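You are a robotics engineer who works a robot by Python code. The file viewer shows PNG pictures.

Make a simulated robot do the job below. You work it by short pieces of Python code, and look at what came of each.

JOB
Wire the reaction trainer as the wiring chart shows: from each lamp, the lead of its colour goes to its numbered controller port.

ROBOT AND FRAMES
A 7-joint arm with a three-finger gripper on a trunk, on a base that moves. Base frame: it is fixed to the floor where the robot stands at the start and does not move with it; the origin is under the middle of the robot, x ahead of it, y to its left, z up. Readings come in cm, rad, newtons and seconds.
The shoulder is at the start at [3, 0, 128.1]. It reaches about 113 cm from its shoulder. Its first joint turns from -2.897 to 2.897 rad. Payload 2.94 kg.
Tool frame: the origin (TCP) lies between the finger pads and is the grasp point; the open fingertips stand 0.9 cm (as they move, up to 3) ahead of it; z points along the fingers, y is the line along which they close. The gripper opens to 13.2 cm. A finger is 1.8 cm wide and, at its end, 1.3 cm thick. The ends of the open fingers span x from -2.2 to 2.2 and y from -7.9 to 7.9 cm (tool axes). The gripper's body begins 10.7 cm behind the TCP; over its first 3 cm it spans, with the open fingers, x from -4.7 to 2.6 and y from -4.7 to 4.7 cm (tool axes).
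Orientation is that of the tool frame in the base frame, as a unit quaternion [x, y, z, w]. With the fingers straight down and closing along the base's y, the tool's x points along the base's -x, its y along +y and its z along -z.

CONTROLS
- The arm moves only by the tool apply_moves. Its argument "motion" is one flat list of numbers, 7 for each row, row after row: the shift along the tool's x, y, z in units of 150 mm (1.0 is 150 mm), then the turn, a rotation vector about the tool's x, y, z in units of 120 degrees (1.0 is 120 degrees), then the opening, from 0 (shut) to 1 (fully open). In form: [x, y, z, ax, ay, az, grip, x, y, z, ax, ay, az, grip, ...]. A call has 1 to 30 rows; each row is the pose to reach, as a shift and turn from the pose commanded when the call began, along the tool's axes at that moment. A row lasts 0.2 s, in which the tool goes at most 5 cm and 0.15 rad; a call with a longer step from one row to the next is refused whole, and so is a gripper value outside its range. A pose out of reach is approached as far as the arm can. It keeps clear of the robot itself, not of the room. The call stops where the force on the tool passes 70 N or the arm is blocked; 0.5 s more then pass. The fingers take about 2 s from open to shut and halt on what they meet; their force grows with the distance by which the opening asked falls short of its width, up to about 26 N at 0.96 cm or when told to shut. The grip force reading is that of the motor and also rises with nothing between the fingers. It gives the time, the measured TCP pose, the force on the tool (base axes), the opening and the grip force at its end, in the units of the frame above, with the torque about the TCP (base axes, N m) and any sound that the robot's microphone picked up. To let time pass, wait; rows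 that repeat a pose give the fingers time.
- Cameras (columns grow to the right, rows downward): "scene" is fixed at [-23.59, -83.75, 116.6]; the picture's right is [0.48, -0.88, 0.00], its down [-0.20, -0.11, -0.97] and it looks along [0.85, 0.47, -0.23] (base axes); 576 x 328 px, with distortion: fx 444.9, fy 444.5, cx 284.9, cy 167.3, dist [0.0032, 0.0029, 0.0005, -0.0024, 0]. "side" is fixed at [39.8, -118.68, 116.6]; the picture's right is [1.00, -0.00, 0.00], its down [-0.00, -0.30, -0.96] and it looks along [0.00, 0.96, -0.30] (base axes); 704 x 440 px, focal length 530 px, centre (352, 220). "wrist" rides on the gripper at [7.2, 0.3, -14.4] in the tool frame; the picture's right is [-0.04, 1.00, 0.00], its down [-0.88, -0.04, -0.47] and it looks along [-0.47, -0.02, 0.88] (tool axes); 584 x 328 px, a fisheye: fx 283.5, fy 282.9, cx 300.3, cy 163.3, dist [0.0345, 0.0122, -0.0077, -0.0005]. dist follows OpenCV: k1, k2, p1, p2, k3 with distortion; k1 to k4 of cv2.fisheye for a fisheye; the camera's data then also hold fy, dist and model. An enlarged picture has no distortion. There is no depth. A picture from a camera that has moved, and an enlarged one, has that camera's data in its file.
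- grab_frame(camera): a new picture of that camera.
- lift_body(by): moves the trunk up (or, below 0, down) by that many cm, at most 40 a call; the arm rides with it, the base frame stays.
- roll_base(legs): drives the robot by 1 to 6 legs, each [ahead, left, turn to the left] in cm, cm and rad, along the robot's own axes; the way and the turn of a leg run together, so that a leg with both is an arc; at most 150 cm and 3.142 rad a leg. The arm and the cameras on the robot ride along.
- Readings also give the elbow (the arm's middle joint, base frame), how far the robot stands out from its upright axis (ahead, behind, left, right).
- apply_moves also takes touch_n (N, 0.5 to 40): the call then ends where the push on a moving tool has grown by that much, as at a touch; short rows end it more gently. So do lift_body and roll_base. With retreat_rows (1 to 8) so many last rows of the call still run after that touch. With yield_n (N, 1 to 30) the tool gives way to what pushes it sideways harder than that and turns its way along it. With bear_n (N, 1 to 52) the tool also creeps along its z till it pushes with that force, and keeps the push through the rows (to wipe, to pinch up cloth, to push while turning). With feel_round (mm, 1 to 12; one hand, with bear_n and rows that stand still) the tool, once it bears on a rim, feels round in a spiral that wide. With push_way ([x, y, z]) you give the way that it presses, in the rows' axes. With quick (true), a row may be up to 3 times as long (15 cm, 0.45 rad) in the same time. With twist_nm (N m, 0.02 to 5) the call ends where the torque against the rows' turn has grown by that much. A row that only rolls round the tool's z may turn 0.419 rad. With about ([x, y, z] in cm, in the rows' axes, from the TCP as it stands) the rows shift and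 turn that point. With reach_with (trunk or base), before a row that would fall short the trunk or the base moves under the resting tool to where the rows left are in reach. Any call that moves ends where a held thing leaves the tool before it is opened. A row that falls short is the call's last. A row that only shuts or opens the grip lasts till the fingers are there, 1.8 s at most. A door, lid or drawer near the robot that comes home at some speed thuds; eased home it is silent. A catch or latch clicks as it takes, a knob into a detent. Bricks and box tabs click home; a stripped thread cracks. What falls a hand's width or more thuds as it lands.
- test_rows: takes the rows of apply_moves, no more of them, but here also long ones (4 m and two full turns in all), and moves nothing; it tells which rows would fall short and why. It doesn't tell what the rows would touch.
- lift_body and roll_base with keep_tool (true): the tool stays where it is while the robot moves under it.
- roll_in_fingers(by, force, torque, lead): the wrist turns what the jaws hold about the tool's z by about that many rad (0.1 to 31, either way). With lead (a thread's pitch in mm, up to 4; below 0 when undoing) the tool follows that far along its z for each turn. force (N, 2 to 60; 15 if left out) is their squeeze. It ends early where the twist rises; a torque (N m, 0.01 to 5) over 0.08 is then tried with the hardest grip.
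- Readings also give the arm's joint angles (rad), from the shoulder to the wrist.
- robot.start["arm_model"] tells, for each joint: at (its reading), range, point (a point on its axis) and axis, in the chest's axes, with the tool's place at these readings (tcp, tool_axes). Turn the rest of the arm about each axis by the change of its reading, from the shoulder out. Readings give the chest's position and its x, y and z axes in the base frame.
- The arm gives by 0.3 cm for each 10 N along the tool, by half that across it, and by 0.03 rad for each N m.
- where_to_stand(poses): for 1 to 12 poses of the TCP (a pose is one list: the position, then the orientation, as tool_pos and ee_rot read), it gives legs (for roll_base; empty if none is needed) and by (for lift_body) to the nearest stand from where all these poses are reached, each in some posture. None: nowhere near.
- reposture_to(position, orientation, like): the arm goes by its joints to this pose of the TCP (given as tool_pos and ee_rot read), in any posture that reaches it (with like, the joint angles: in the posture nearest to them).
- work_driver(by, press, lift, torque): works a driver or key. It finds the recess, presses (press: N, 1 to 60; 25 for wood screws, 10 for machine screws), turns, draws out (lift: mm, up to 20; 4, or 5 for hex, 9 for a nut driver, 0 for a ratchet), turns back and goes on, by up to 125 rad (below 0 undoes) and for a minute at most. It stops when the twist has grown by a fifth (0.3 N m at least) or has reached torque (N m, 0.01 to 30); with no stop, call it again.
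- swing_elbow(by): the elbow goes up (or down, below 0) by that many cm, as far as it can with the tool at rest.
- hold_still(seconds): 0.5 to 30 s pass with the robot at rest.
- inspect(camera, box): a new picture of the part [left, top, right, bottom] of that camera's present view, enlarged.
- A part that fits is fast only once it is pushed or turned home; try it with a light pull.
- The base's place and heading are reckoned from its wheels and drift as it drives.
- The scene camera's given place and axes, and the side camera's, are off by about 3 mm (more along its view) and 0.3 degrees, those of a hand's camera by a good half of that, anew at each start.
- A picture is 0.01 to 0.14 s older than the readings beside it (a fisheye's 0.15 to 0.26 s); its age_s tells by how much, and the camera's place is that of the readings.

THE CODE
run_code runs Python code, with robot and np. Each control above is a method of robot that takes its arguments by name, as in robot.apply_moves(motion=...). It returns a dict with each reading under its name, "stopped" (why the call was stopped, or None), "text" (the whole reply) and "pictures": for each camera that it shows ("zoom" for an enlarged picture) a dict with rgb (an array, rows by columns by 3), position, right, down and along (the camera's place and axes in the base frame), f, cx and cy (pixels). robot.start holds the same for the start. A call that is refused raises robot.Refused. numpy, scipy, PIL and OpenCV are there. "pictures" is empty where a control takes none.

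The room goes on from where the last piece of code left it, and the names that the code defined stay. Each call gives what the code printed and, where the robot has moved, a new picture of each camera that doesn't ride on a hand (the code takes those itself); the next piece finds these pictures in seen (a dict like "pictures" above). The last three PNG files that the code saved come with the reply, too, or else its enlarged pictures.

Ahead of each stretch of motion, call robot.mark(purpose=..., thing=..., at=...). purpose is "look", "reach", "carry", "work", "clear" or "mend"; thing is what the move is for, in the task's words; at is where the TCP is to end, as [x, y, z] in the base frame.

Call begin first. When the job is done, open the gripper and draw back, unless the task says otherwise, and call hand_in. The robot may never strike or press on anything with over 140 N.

Request:
begin()

```text
The code runs in /workdir/runs/start0.
clock: 0.0
tool_pos: [7.04, -50.82, 107.28]
ee_rot: [0.0, 1.0, 0.001, 0.0]
ft_force: [-0.7, -0.6, 0.2]
moment: [-0.01, -0.03, -0.02]
opening: 13.21
grip_force: 0.2
joint angles: [1.492, 0.183, 0.531, 1.763, 0.0, 0.663, -1.492]
elbow: [4.92, -21.76, 164.13]
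trunk travel left (down, up): [-34.5, 19.5]
robot x, y, heading: [0.01, 0.08, 0.003]
stands out: [27.0, 27.0, 27.0, 59.7]
chest position: [0.16, -0.29, 128.08]
chest axes: [[1.0, 0.0, -0.0008], [0.0, 1.0, 0.0029], [0.0008, -0.0029, 1.0]]
at 0 s; pictures: scene, side
```

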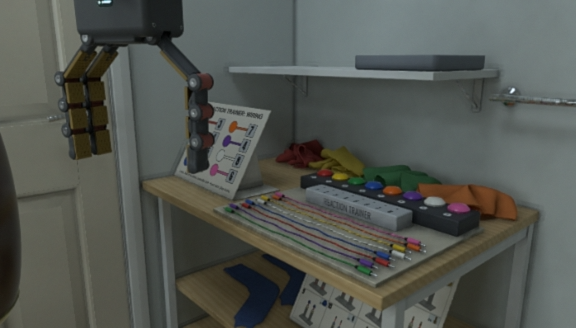

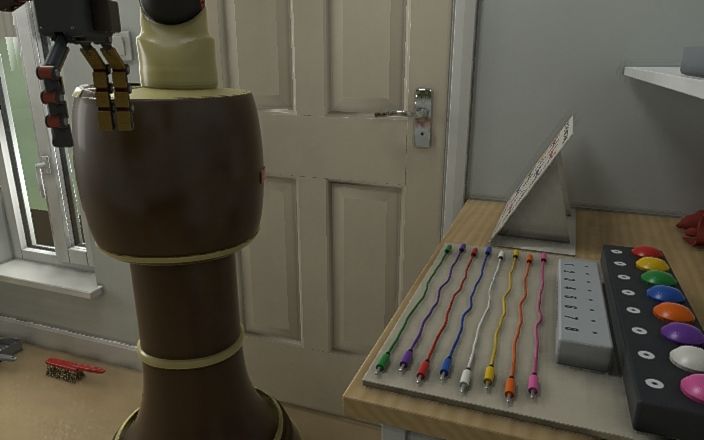

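```python
import numpy as np, cv2
from PIL import Image
print(robot.start.keys())
print(robot.start['arm_model'])
def save(p,name):
    Image.fromarray(p['rgb']).save(name)
r=robot.inspect(camera='scene',box=[165,90,285,205]);p=r['pictures']['zoom'];print(p['rgb'].shape,{k:v for k,v in p.items() if k!='rgb'});save(p,'a.png')
r=robot.inspect(camera='side',box=[350,225,704,440]);p=r['pictures']['zoom'];print(p['rgb'].shape,{k:v for k,v in p.items() if k!='rgb'});save(p,'b.png')
r=robot.inspect(camera='scene',box=[200,150,500,300]);p=r['pictures']['zoom'];print(p['rgb'].shape,{k:v for k,v in p.items() if k!='rgb'});save(p,'c.png')
```

```text
dict_keys(['stopped', 'text', 'clock', 'tool_pos', 'ee_rot', 'ft_force', 'moment', 'opening', 'grip_force', 'joint angles', 'elbow', 'trunk travel left (down, up)', 'robot x, y, heading', 'stands out', 'chest position', 'chest axes', 'pictures', 'arm_model'])
{'at': [1.49243, 0.18309, 0.53023, 1.76278, -0.00035, 0.66375, -1.49243], 'range': [[-2.86234, 2.86234], [-1.46608, 2.05949], [-0.45379, 1.65806], [0.03491, 2.56563], [-2.86234, 2.86234], [-2.00713, 2.00713], [-3.00197, 3.00197]], 'point': [[2.91, 0.32, -17.69], [2.89, 0.37, 0.11], [3.19, -3.63, 22.11], [4.57, -21.31, 36.35], [5.47, -32.72, 28.56], [6.85, -50.07, 6.53], [6.85, -50.1, -0.47]], 'axis': [[0.0008, -0.0029, -1.0], [0.9969, 0.0782, 0.0006], [0.9969, 0.0782, 0.0006], [0.9969, 0.0782, 0.0006], [0.0489, -0.6178, -0.7848], [0.9969, 0.0785, 0.0004], [0.0008, -0.0047, -1.0]], 'slides': [False, False, False, False, False, False, False], 'tcp': [6.87, -50.19, -20.27], 'tool_axes': [[-1.0, -0.0001, -0.0008], [-0.0001, 1.0, -0.0047], [0.0008, -0.0047, -1.0]]}
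(326, 576, 3) {'position': array([-23.59, -83.75, 116.6 ]), 'right': array([ 0.4812, -0.8766,  0.    ]), 'down': array([-0.2034, -0.1116, -0.9727]), 'along': array([ 0.8527,  0.4681, -0.232 ]), 'f': 1261.9, 'cx': 457.3, 'cy': 219.3, 'age_s': 0.103}
(440, 704, 3) {'position': array([  39.8 , -118.68,  116.6 ]), 'right': array([ 1.    , -0.0029,  0.    ]), 'down': array([-9.000e-04, -2.963e-01, -9.551e-01]), 'along': array([ 0.0028,  0.9551, -0.2963]), 'f': 1053.6, 'cx': 4.0, 'cy': 2.5, 'age_s': 0.108}
(326, 576, 3) {'position': array([-23.59, -83.75, 116.6 ]), 'right': array([ 0.4812, -0.8766,  0.    ]), 'down': array([-0.2034, -0.1116, -0.9727]), 'along': array([ 0.8527,  0.4681, -0.232 ]), 'f': 853.0, 'cx': 162.5, 'cy': 52.5, 'age_s': 0.103}
at 0 s; pictures: a.png, b.png, c.png
```

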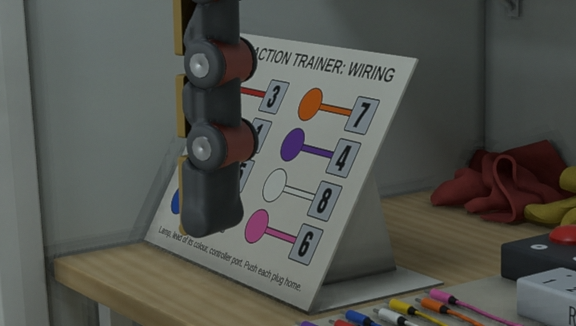

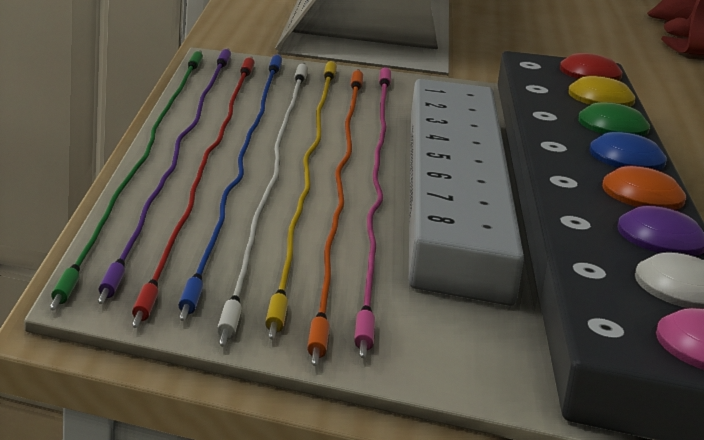

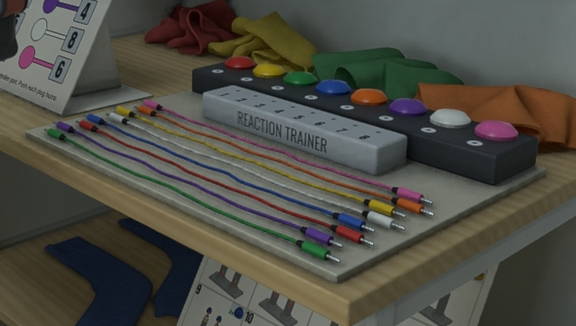

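```python
Z={}
def zoom(cam,box,name,scale=1):
    r=robot.inspect(camera=cam,box=box);p=r['pictures']['zoom'];Z[name]=p
    im=Image.fromarray(p['rgb'])
    if scale!=1: im=im.resize((int(im.width*scale),int(im.height*scale)),Image.BICUBIC)
    im.save(name+'.png');print(name,p['rgb'].shape,p['f'],p['cx'],p['cy'])
    return p
zoom('side',[365,338,482,411],'s1',2)
zoom('side',[440,228,557,301],'s2',2)
zoom('scene',[345,230,441,285],'c1',2)
```

```text
s1 (440, 704, 3) 3187.7 -78.2 -709.6
s2 (440, 704, 3) 3187.7 -529.5 -47.8
c1 (326, 576, 3) 2637.3 -354.1 -372.0
at 0 s; pictures: s1.png, s2.png, c1.png
```

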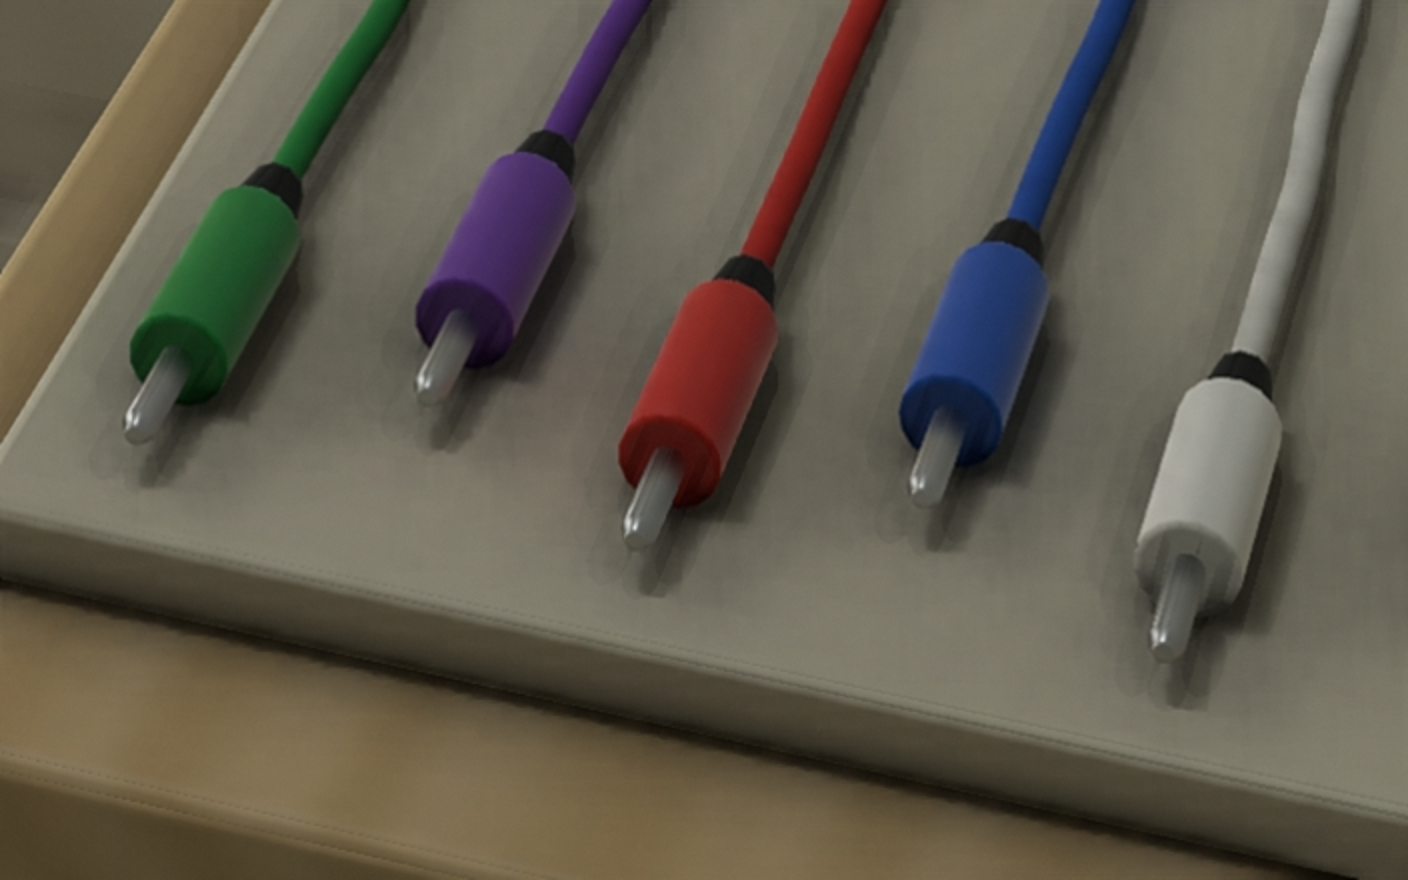

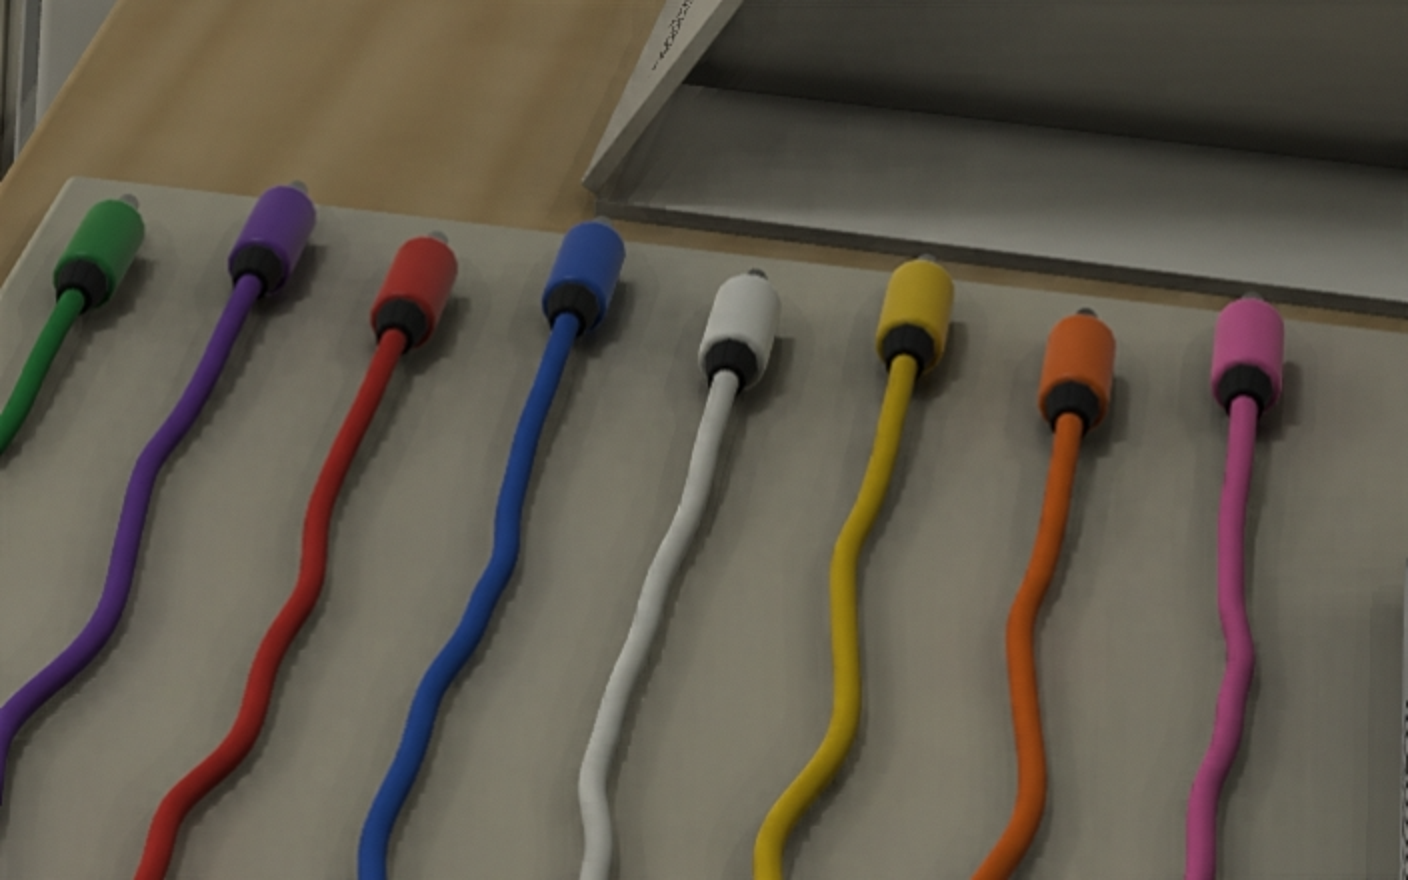

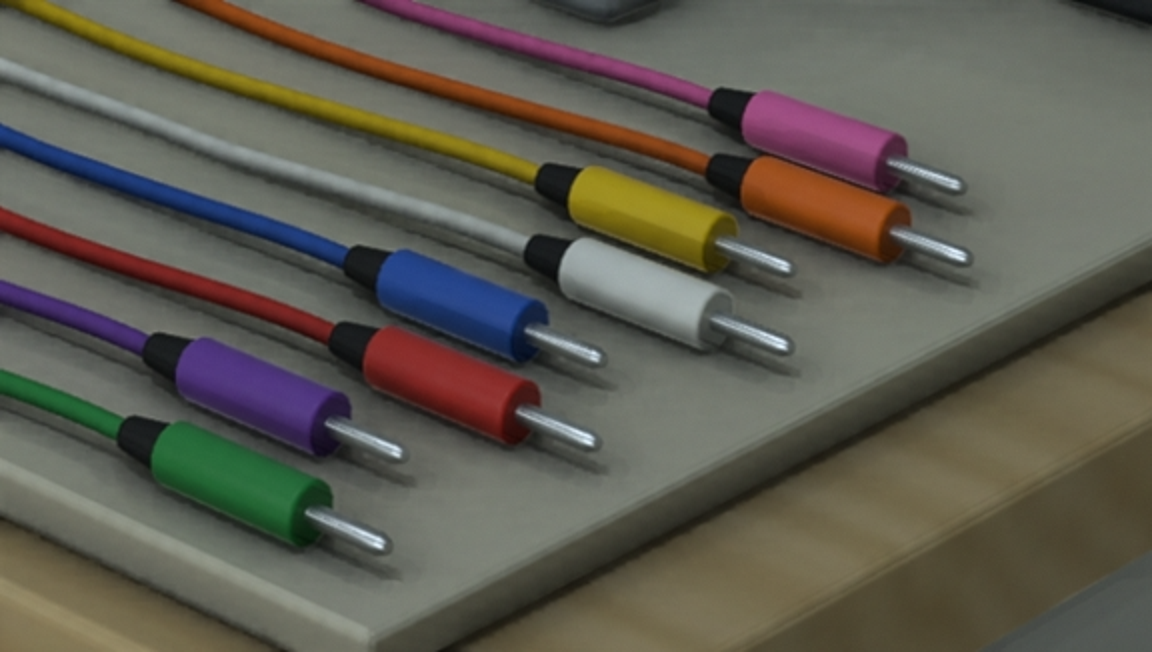

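```python
zoom('side',[445,345,562,418],'s3',2)
zoom('scene',[205,180,301,235],'c2',2)
zoom('scene',[295,160,391,215],'c3',2)
```

```text
s3 (440, 704, 3) 3187.7 -559.6 -751.8
c2 (326, 576, 3) 2637.3 476.5 -75.5
c3 (326, 576, 3) 2633.4 -56.3 43.4
at 0 s; pictures: s3.png, c2.png, c3.png
```

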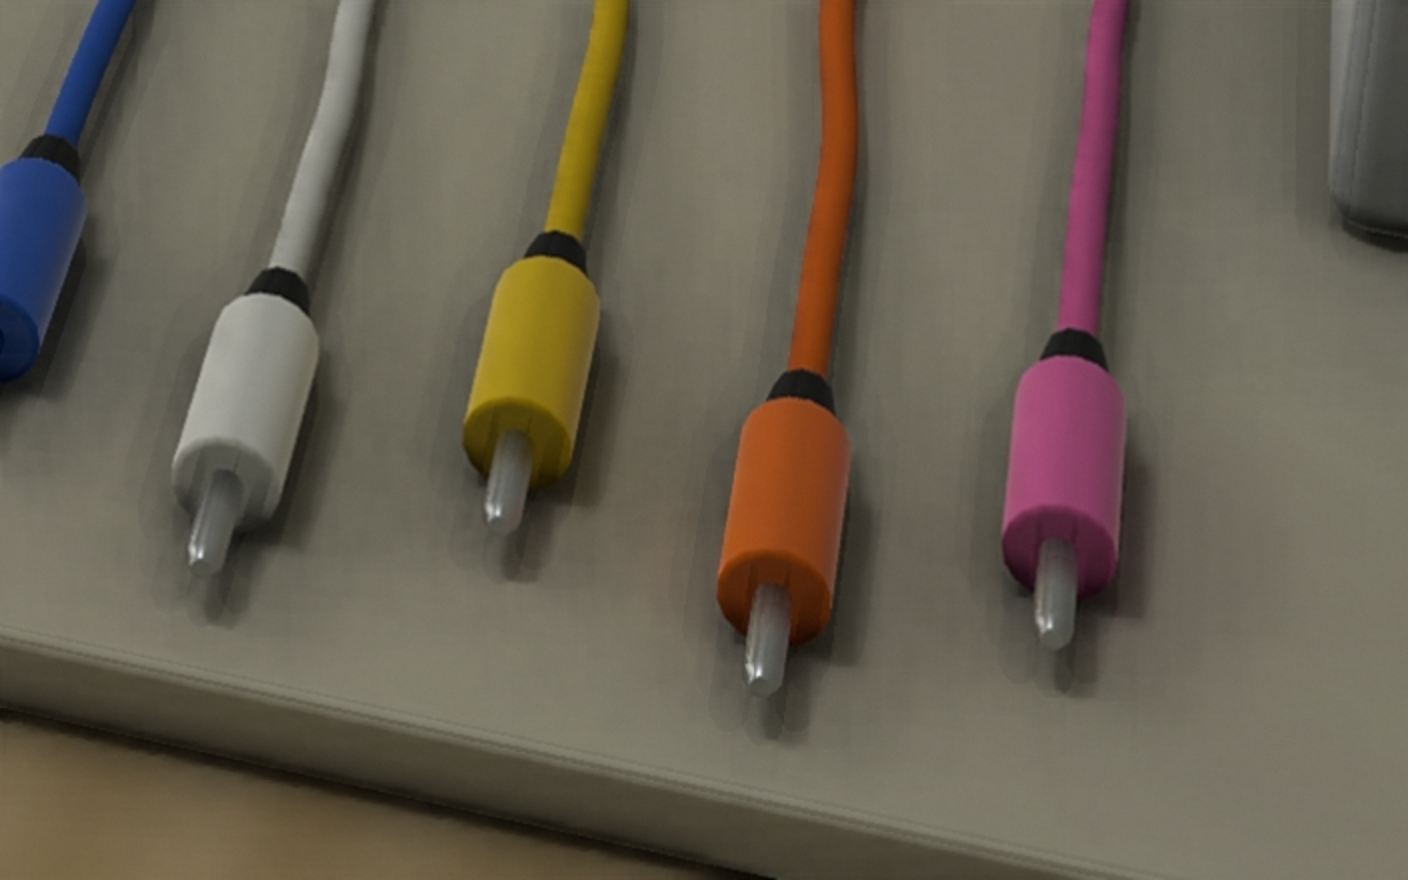

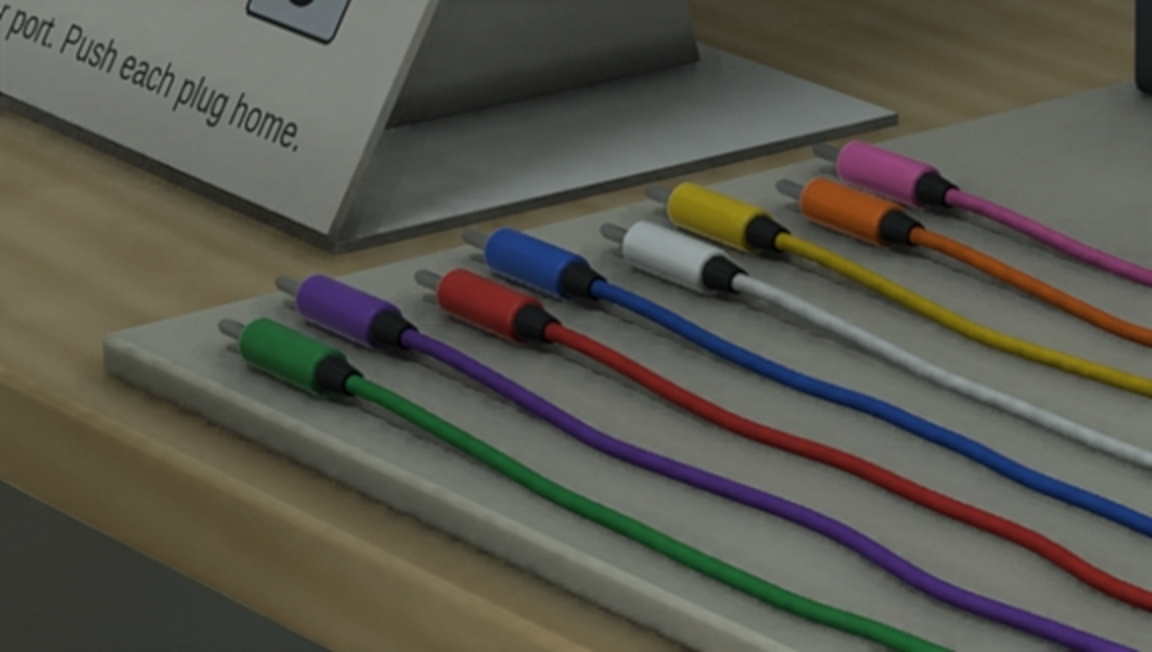

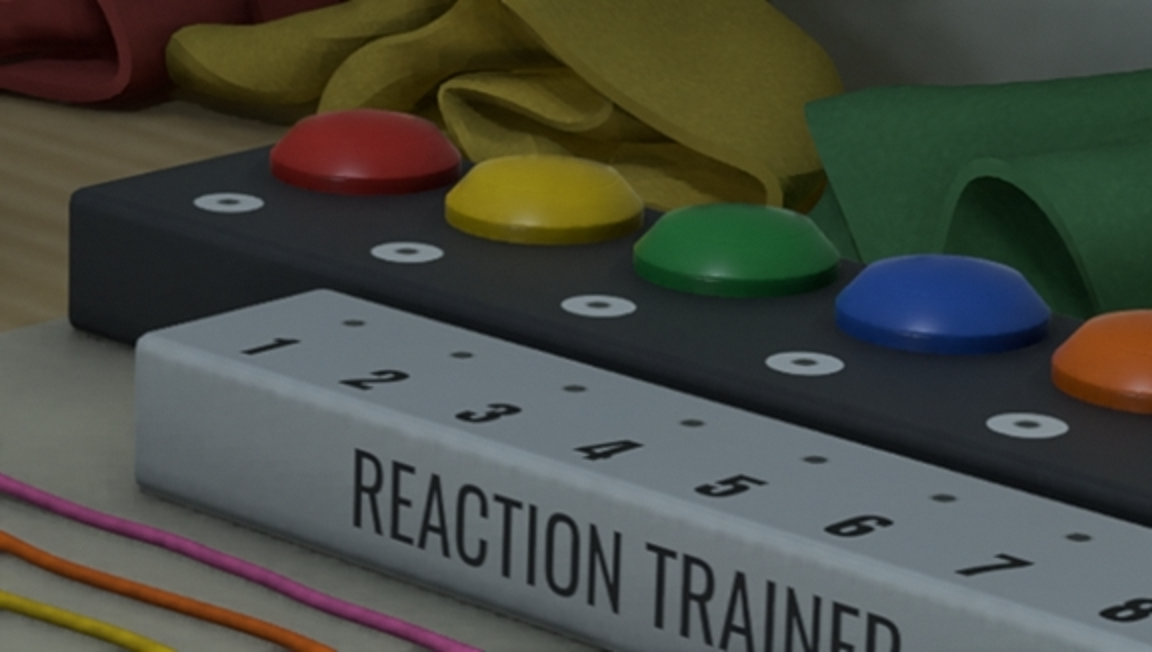

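```python
zoom('side',[548,238,665,311],'s4',2)
zoom('side',[555,300,704,393],'s5',2)
zoom('scene',[380,180,476,235],'c4',2)
```

```text
s4 (440, 704, 3) 3187.7 -1179.4 -107.9
s5 (440, 704, 3) 2503.1 -959.1 -377.7
c4 (326, 576, 3) 2637.3 -562.1 -75.5
at 0 s; pictures: s4.png, s5.png, c4.png
```

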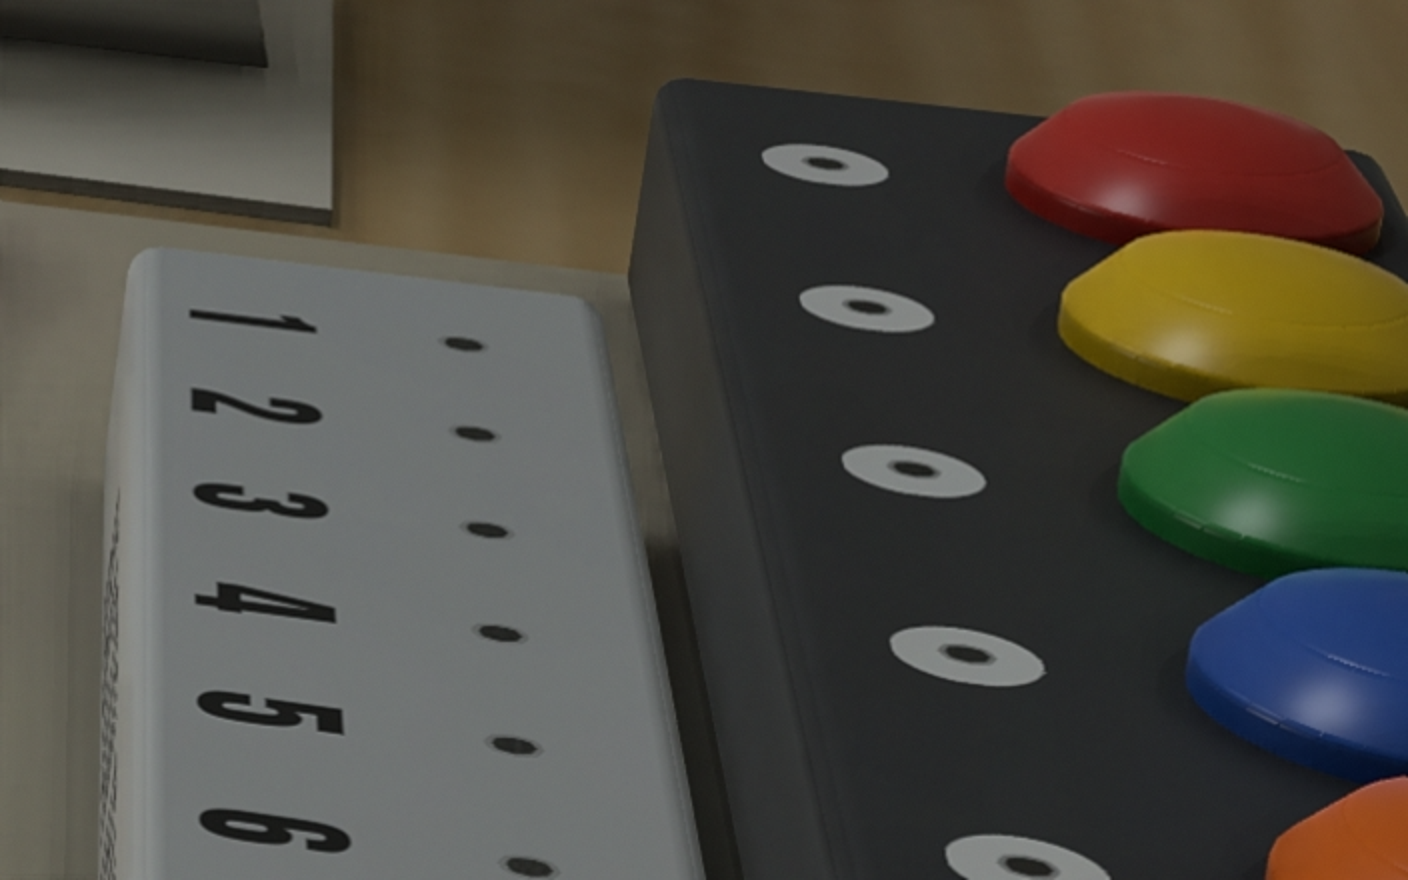

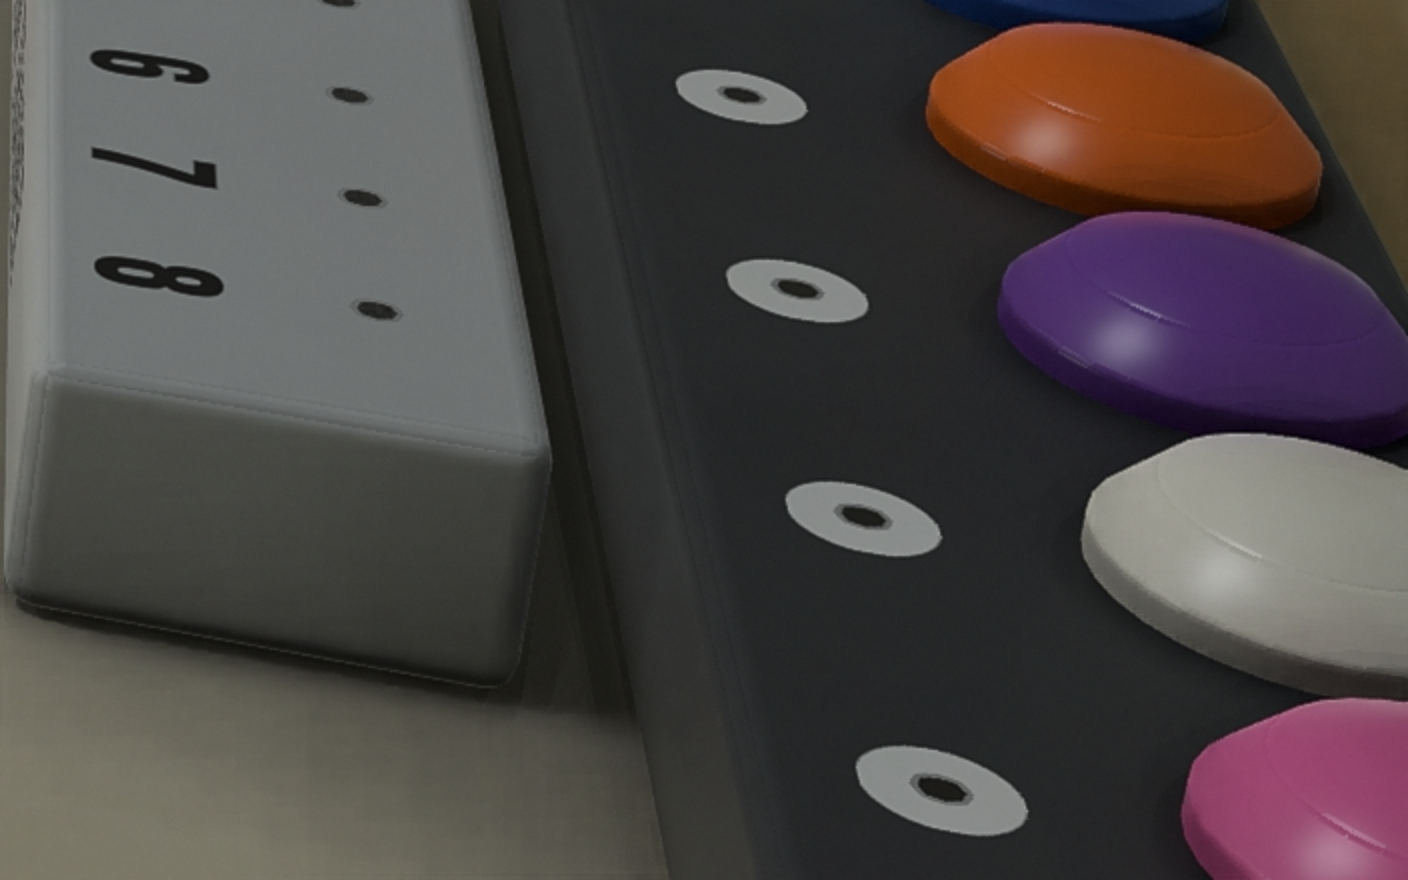

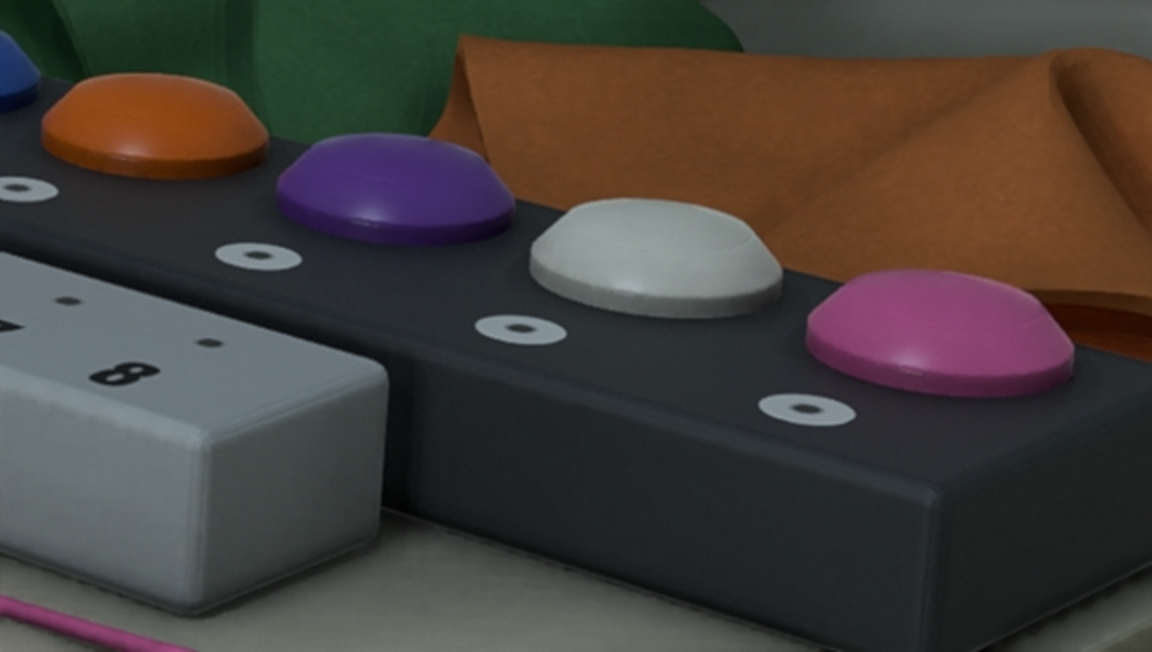

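```python
def ray(p,u,v):
    d=p['right']*(u-p['cx'])/p['f']+p['down']*(v-p['cy'])/p['f']+p['along']
    return np.array(p['position'],float),d/np.linalg.norm(d)
def zr(name,u,v,s=2):
    return ray(Z[name],(u+0.5)/s-0.5,(v+0.5)/s-0.5)
def tri(*rays):
    A=np.zeros((3,3));b=np.zeros(3)
    for o,d in rays:
        M=np.eye(3)-np.outer(d,d);A+=M;b+=M@o
    x=np.linalg.solve(A,b)
    return x,[np.linalg.norm(np.cross(x-o,d)) for o,d in rays]
def atz(r,z):
    o,d=r;return o+d*(z-o[2])/d[2]
np.set_printoptions(precision=2,suppress=True,linewidth=150)
obs={
'L_red':[('s4',825,163),('c3',229,202)],
'L_yellow':[('s4',867,307),('c3',407,251)],
'L_green':[('s4',914,469),('c3',598,305)],
'L_blue':[('s4',967,654),('c3',805,363)],
'L_orange':[('s5',742,95),('c3',1027,424)],
'L_purple':[('s5',798,289),('c4',259,255)],
'L_white':[('s5',864,517),('c4',521,328)],
'L_pink':[('s5',942,789),('c4',807,408)],
'P1':[('s4',464,344),('c3',354,323)],
'P2':[('s4',475,434),('c3',462,355)],
'P3':[('s4',487,530),('c3',575,388)],
'P4':[('s4',501,634),('c3',692,423)],
'P5':[('s4',515,746),('c3',816,460)],
'P6':[('s5',349,95),('c3',944,498)],
'P7':[('s5',363,198),('c3',1079,538)],
'P8':[('s5',377,311),('c4',210,343)],
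'nt_green':[('s1',138,431),('c1',386,546)],
'nt_purple':[('s1',430,392),('c1',403,454)],
'nt_red':[('s1',638,536),('c1',595,442)],
'nt_blue':[('s1',925,493),('c1',601,359)],
'nt_white':[('s1',1165,648),('c1',789,347)],
'nt_yellow':[('s3',501,520),('c1',789,269)],
'nt_orange':[('s3',763,683),('c1',966,258)],
'nt_pink':[('s3',1054,635),('c1',960,186)],
'nf_green':[('s1',177,358),('c1',312,514)],
'nf_purple':[('s1',464,323),('c1',331,424)],
'nf_red':[('s1',669,461),('c1',521,412)],
'nf_blue':[('s1',950,420),('c1',530,331)],
'nf_white':[('s1',1188,568),('c1',716,320)],
'nf_yellow':[('s3',518,443),('c1',720,243)],
'nf_orange':[('s3',774,597),('c1',894,232)],
'nf_pink':[('s3',1059,552),('c1',891,163)],
'fb_green':[('s2',73,298),('c2',352,383)],
'fb_purple':[('s2',250,283),('c2',408,335)],
'fb_red':[('s2',395,338),('c2',552,330)],
'fb_blue':[('s2',567,320),('c2',597,288)],
'fb_white':[('s2',726,378),('c2',739,281)],
'fb_yellow':[('s2',904,363),('c2',782,242)],
'fb_orange':[('s2',1070,422),('c2',916,235)],
'fb_pink':[('s2',1244,404),('c2',952,196)],
'ft_green':[('s2',128,203),('c2',226,327)],
'ft_pink':[('s2',1251,301),('c2',819,151)],
'matFL':[('s2',72,178),('c2',105,337)],
'chartfoot':[('s2',592,190),('c2',332,238)],
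'chartbase':[('s4',332,210),('c2',897,115)],
}
T={}
for k,o in obs.items():
    x,e=tri(*[zr(*a) for a in o]);T[k]=x;print(k,x,np.round(e,2))
```

```text
L_red [ 85.75 -33.    84.72] [0.41 0.41]
L_yellow [ 83.71 -38.44  84.71] [0.42 0.42]
L_green [ 81.66 -43.88  84.68] [0.41 0.41]
L_blue [ 79.59 -49.36  84.67] [0.41 0.41]
L_orange [ 77.55 -54.8   84.65] [0.43 0.43]
L_purple [ 75.49 -60.26  84.63] [0.43 0.43]
L_white [ 73.45 -65.71  84.6 ] [0.45 0.45]
L_pink [ 71.39 -71.17  84.58] [0.46 0.46]
P1 [ 77.67 -39.79  84.72] [0.41 0.41]
P2 [ 76.54 -42.8   84.71] [0.41 0.41]
P3 [ 75.39 -45.82  84.71] [0.41 0.41]
P4 [ 74.28 -48.8   84.68] [0.42 0.42]
P5 [ 73.14 -51.84  84.67] [0.41 0.41]
P6 [ 71.98 -54.84  84.67] [0.42 0.42]
P7 [ 70.86 -57.85  84.65] [0.42 0.42]
P8 [ 69.73 -60.84  84.63] [0.43 0.43]
nt_green [ 42.92 -64.85  81.58] [0.43 0.43]
nt_purple [ 45.8  -64.2   81.58] [0.43 0.43]
nt_red [ 47.55 -66.54  81.56] [0.44 0.44]
nt_blue [ 50.37 -65.86  81.55] [0.43 0.43]
nt_white [ 52.18 -68.25  81.53] [0.45 0.45]
nt_yellow [ 55.1  -67.56  81.51] [0.45 0.45]
nt_orange [ 56.86 -69.92  81.49] [0.47 0.47]
nt_pink [ 59.68 -69.24  81.49] [0.47 0.47]
nf_green [ 43.35 -63.63  81.59] [0.42 0.42]
nf_purple [ 46.25 -62.98  81.57] [0.43 0.43]
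nf_red [ 48.   -65.31  81.56] [0.44 0.44]
nf_blue [ 50.81 -64.64  81.56] [0.44 0.44]
nf_white [ 52.64 -67.02  81.53] [0.44 0.44]
nf_yellow [ 55.55 -66.36  81.51] [0.44 0.44]
nf_orange [ 57.31 -68.7   81.5 ] [0.46 0.46]
nf_pink [ 60.12 -68.03  81.49] [0.45 0.45]
fb_green [ 57.76 -25.55  81.65] [0.36 0.36]
fb_purple [ 60.65 -24.91  81.68] [0.38 0.38]
fb_red [ 62.41 -27.26  81.65] [0.38 0.38]
fb_blue [ 65.22 -26.55  81.65] [0.36 0.36]
fb_white [ 67.03 -28.93  81.65] [0.37 0.37]
fb_yellow [ 69.91 -28.28  81.62] [0.36 0.36]
fb_orange [ 71.69 -30.6   81.61] [0.38 0.38]
fb_pink [ 74.5  -29.95  81.63] [0.38 0.38]
ft_green [ 59.39 -21.26  81.66] [0.35 0.35]
ft_pink [ 76.13 -25.59  81.62] [0.38 0.38]
matFL [ 59.   -18.44  81.09] [0.36 0.36]
chartfoot [ 67.85 -17.89  80.68] [0.37 0.37]
chartbase [ 82.95 -23.79  80.45] [0.4 0.4]
at 0 s; pictures: none, as the robot has not moved
```

```python
zoom('scene',[40,0,240,180],'g1',2)
zoom('side',[0,0,200,160],'g2',2)
r=robot.grab_frame(camera='wrist');p=r['pictures']['wrist'];print({k:v for k,v in p.items() if k!='rgb'})
Image.fromarray(p['rgb']).resize((1168,656),Image.BICUBIC).save('w.png')
```

```text
g1 (326, 576, 3) 806.6 538.7 303.3
g2 (440, 704, 3) 1456.9 968.0 605.0
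{'position': array([ -0.31, -50.59, 121.63]), 'right': array([0.04, 1.  , 0.  ]), 'down': array([ 0.88, -0.04,  0.48]), 'along': array([ 0.47, -0.02, -0.88]), 'f': 283.5, 'cx': 300.3, 'cy': 163.3, 'fy': 282.9, 'dist': array([ 0.03,  0.01, -0.01, -0.  ]), 'model': 'fisheye', 'age_s': 0.18}
at 0 s; pictures: g1.png, g2.png, w.png
```

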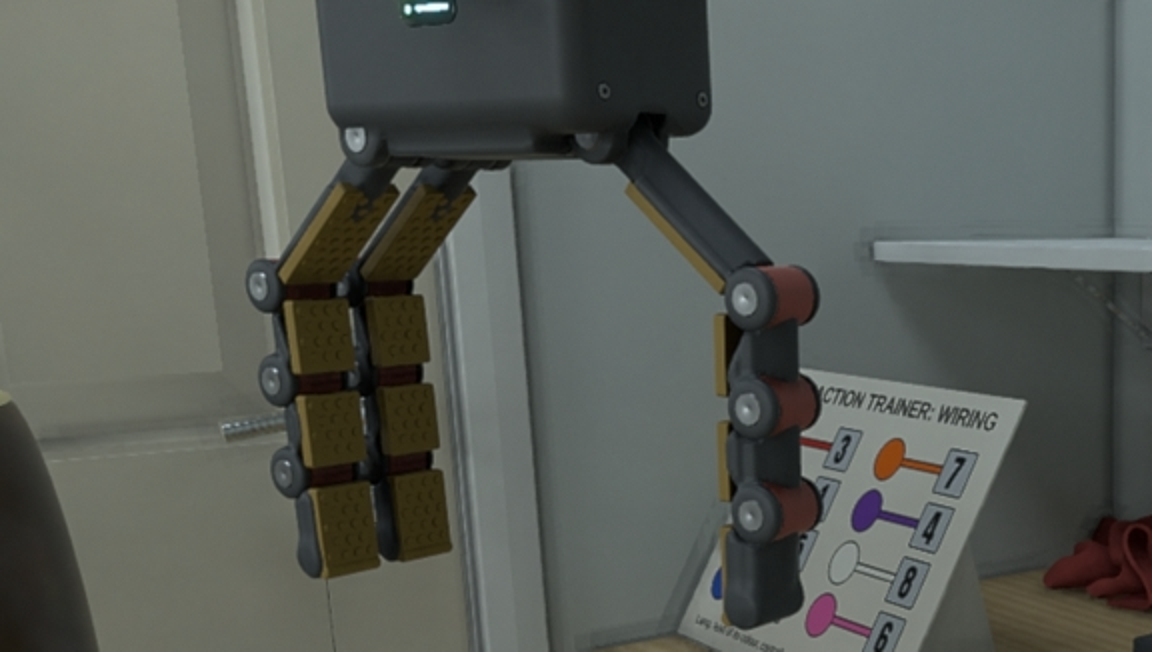

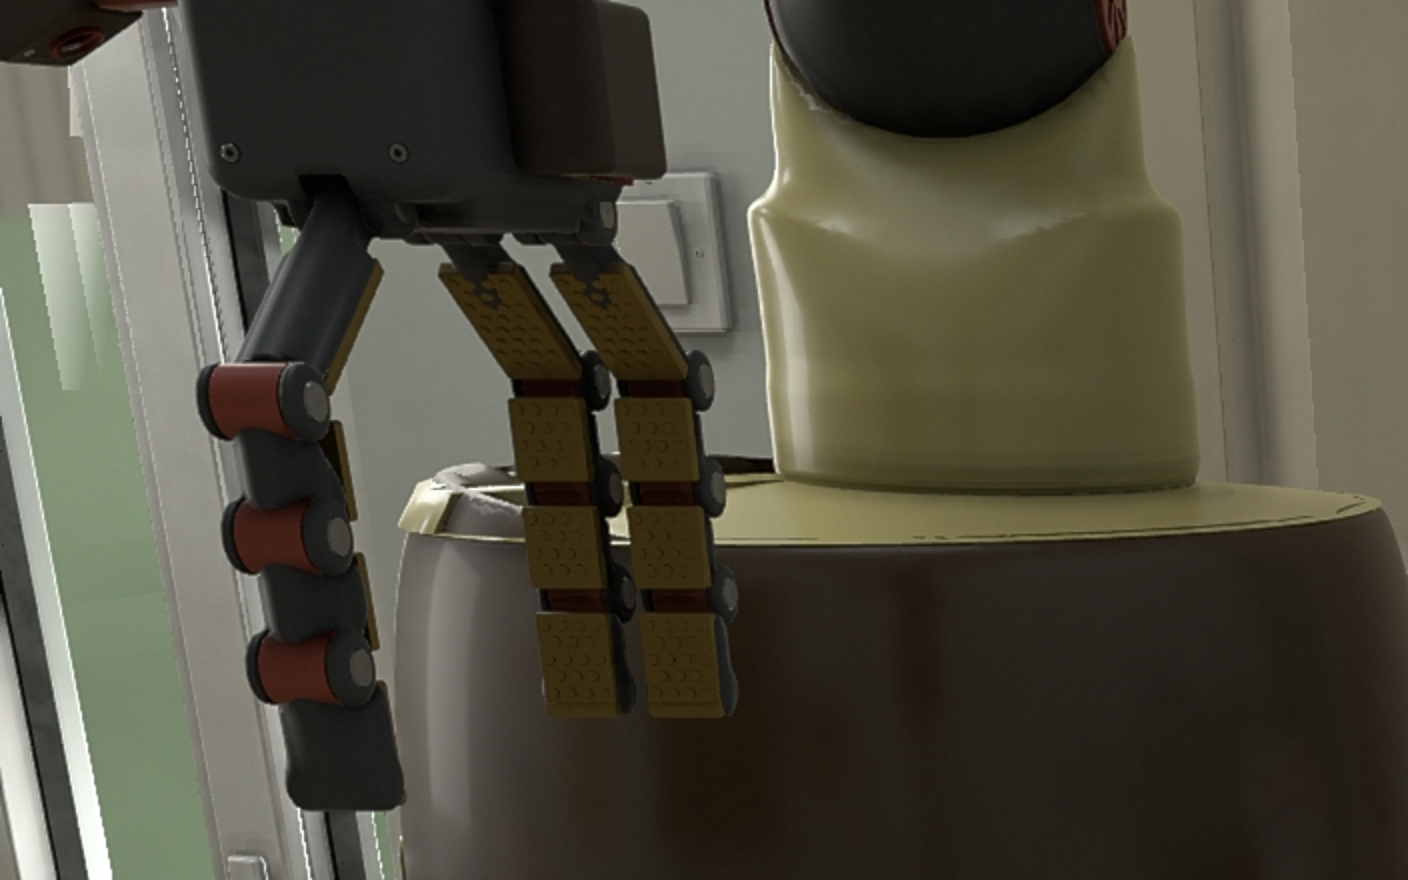

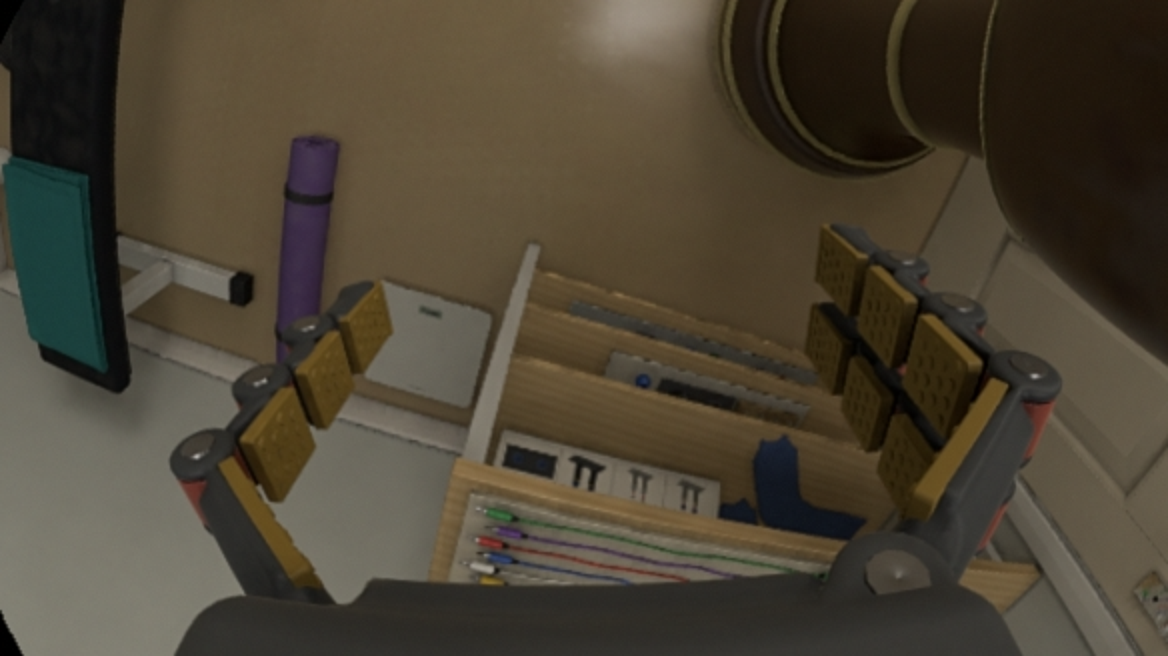

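```python
from scipy.spatial.transform import Rotation as Rot, Slerp
st=robot.start
print(st['tool_pos'],st['ee_rot'],st['text'])
p0=np.array(st['tool_pos']);R0=Rot.from_quat(st['ee_rot']).as_matrix()
for k,o in {'A_tl':[('g1',314,490),('g2',537,613)],'A_tr':[('g1',372,483),('g2',607,614)],'A_br':[('g1',381,567),('g2',619,717)],'A_bl':[('g1',326,577),('g2',547,717)],
 'B_tl':[('g1',392,477),('g2',644,614)],'B_tr':[('g1',444,472),('g2',713,615)],'B_br':[('g1',452,552),('g2',723,717)],'B_bl':[('g1',400,561),('g2',650,716)],
 'screw1':[('g1',604,91),('g2',230,152)],'screw2':[('g1',703,99),('g2',398,152)]}.items():
    x,e=tri(*[zr(*a) for a in o]);print(k,R0.T@(x-p0),np.round(e,2))
Z['S']=robot.grab_frame(camera='side')['pictures']['side']
Z['C']=robot.inspect(camera='scene',box=[0,0,576,328])['pictures']['zoom']
print(Z['C']['f'],Z['C']['cx'],Z['C']['cy'],Z['C']['rgb'].shape)
Image.fromarray(Z['C']['rgb']).resize((1152,Z['C']['rgb'].shape[0]*2),Image.BICUBIC).save('C.png')
Image.fromarray(Z['S']['rgb']).resize((1408,880),Image.BICUBIC).save('S.png')
r=robot.inspect(camera='wrist',box=[200,80,400,280]);p=r['pictures']['zoom'];print({k:(v if k!='rgb' else v.shape) for k,v in p.items()}); save(p,'w.png')
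```

```text
[7.04, -50.82, 107.28] [0.0, 1.0, 0.001, 0.0] clock: 0.0
tool_pos: [7.04, -50.82, 107.28]
ee_rot: [0.0, 1.0, 0.001, 0.0]
ft_force: [-0.7, -0.6, 0.2]
moment: [-0.01, -0.03, -0.02]
opening: 13.21
grip_force: 0.2
joint angles: [1.492, 0.183, 0.531, 1.763, 0.0, 0.663, -1.492]
elbow: [4.92, -21.76, 164.13]
trunk travel left (down, up): [-34.5, 19.5]
robot x, y, heading: [0.01, 0.08, 0.003]
stands out: [27.0, 27.0, 27.0, 59.7]
chest position: [0.16, -0.29, 128.08]
chest axes: [[1.0, 0.0, -0.0008], [0.0, 1.0, 0.0029], [0.0008, -0.0029, 1.0]]
A_tl [ 2.2   6.68 -2.04] [0.09 0.09]
A_tr [ 0.41  6.59 -2.01] [0.08 0.08]
A_br [0.42 6.55 0.5 ] [0.14 0.14]
A_bl [2.23 6.53 0.47] [0.17 0.17]
B_tl [-0.43  6.8  -2.02] [0.11 0.11]
B_tr [-2.2   6.71 -1.97] [0.08 0.08]
B_br [-2.17  6.64  0.52] [0.13 0.13]
B_bl [-0.32  6.66  0.48] [0.15 0.15]
screw1 [  1.82  -4.65 -12.3 ] [0.03 0.03]
screw2 [ -1.58  -4.61 -12.32] [0.02 0.02]
442.2 283.5 166.5 (326, 576, 3)
{'position': array([ -0.31, -50.59, 121.63]), 'right': array([0.04, 1.  , 0.  ]), 'down': array([ 0.88, -0.04,  0.48]), 'along': array([ 0.47, -0.02, -0.88]), 'f': 754.7, 'cx': 292.8, 'cy': 239.7, 'age_s': 0.18, 'rgb': (584, 584, 3)}
at 0 s; pictures: C.png, S.png, w.png
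```

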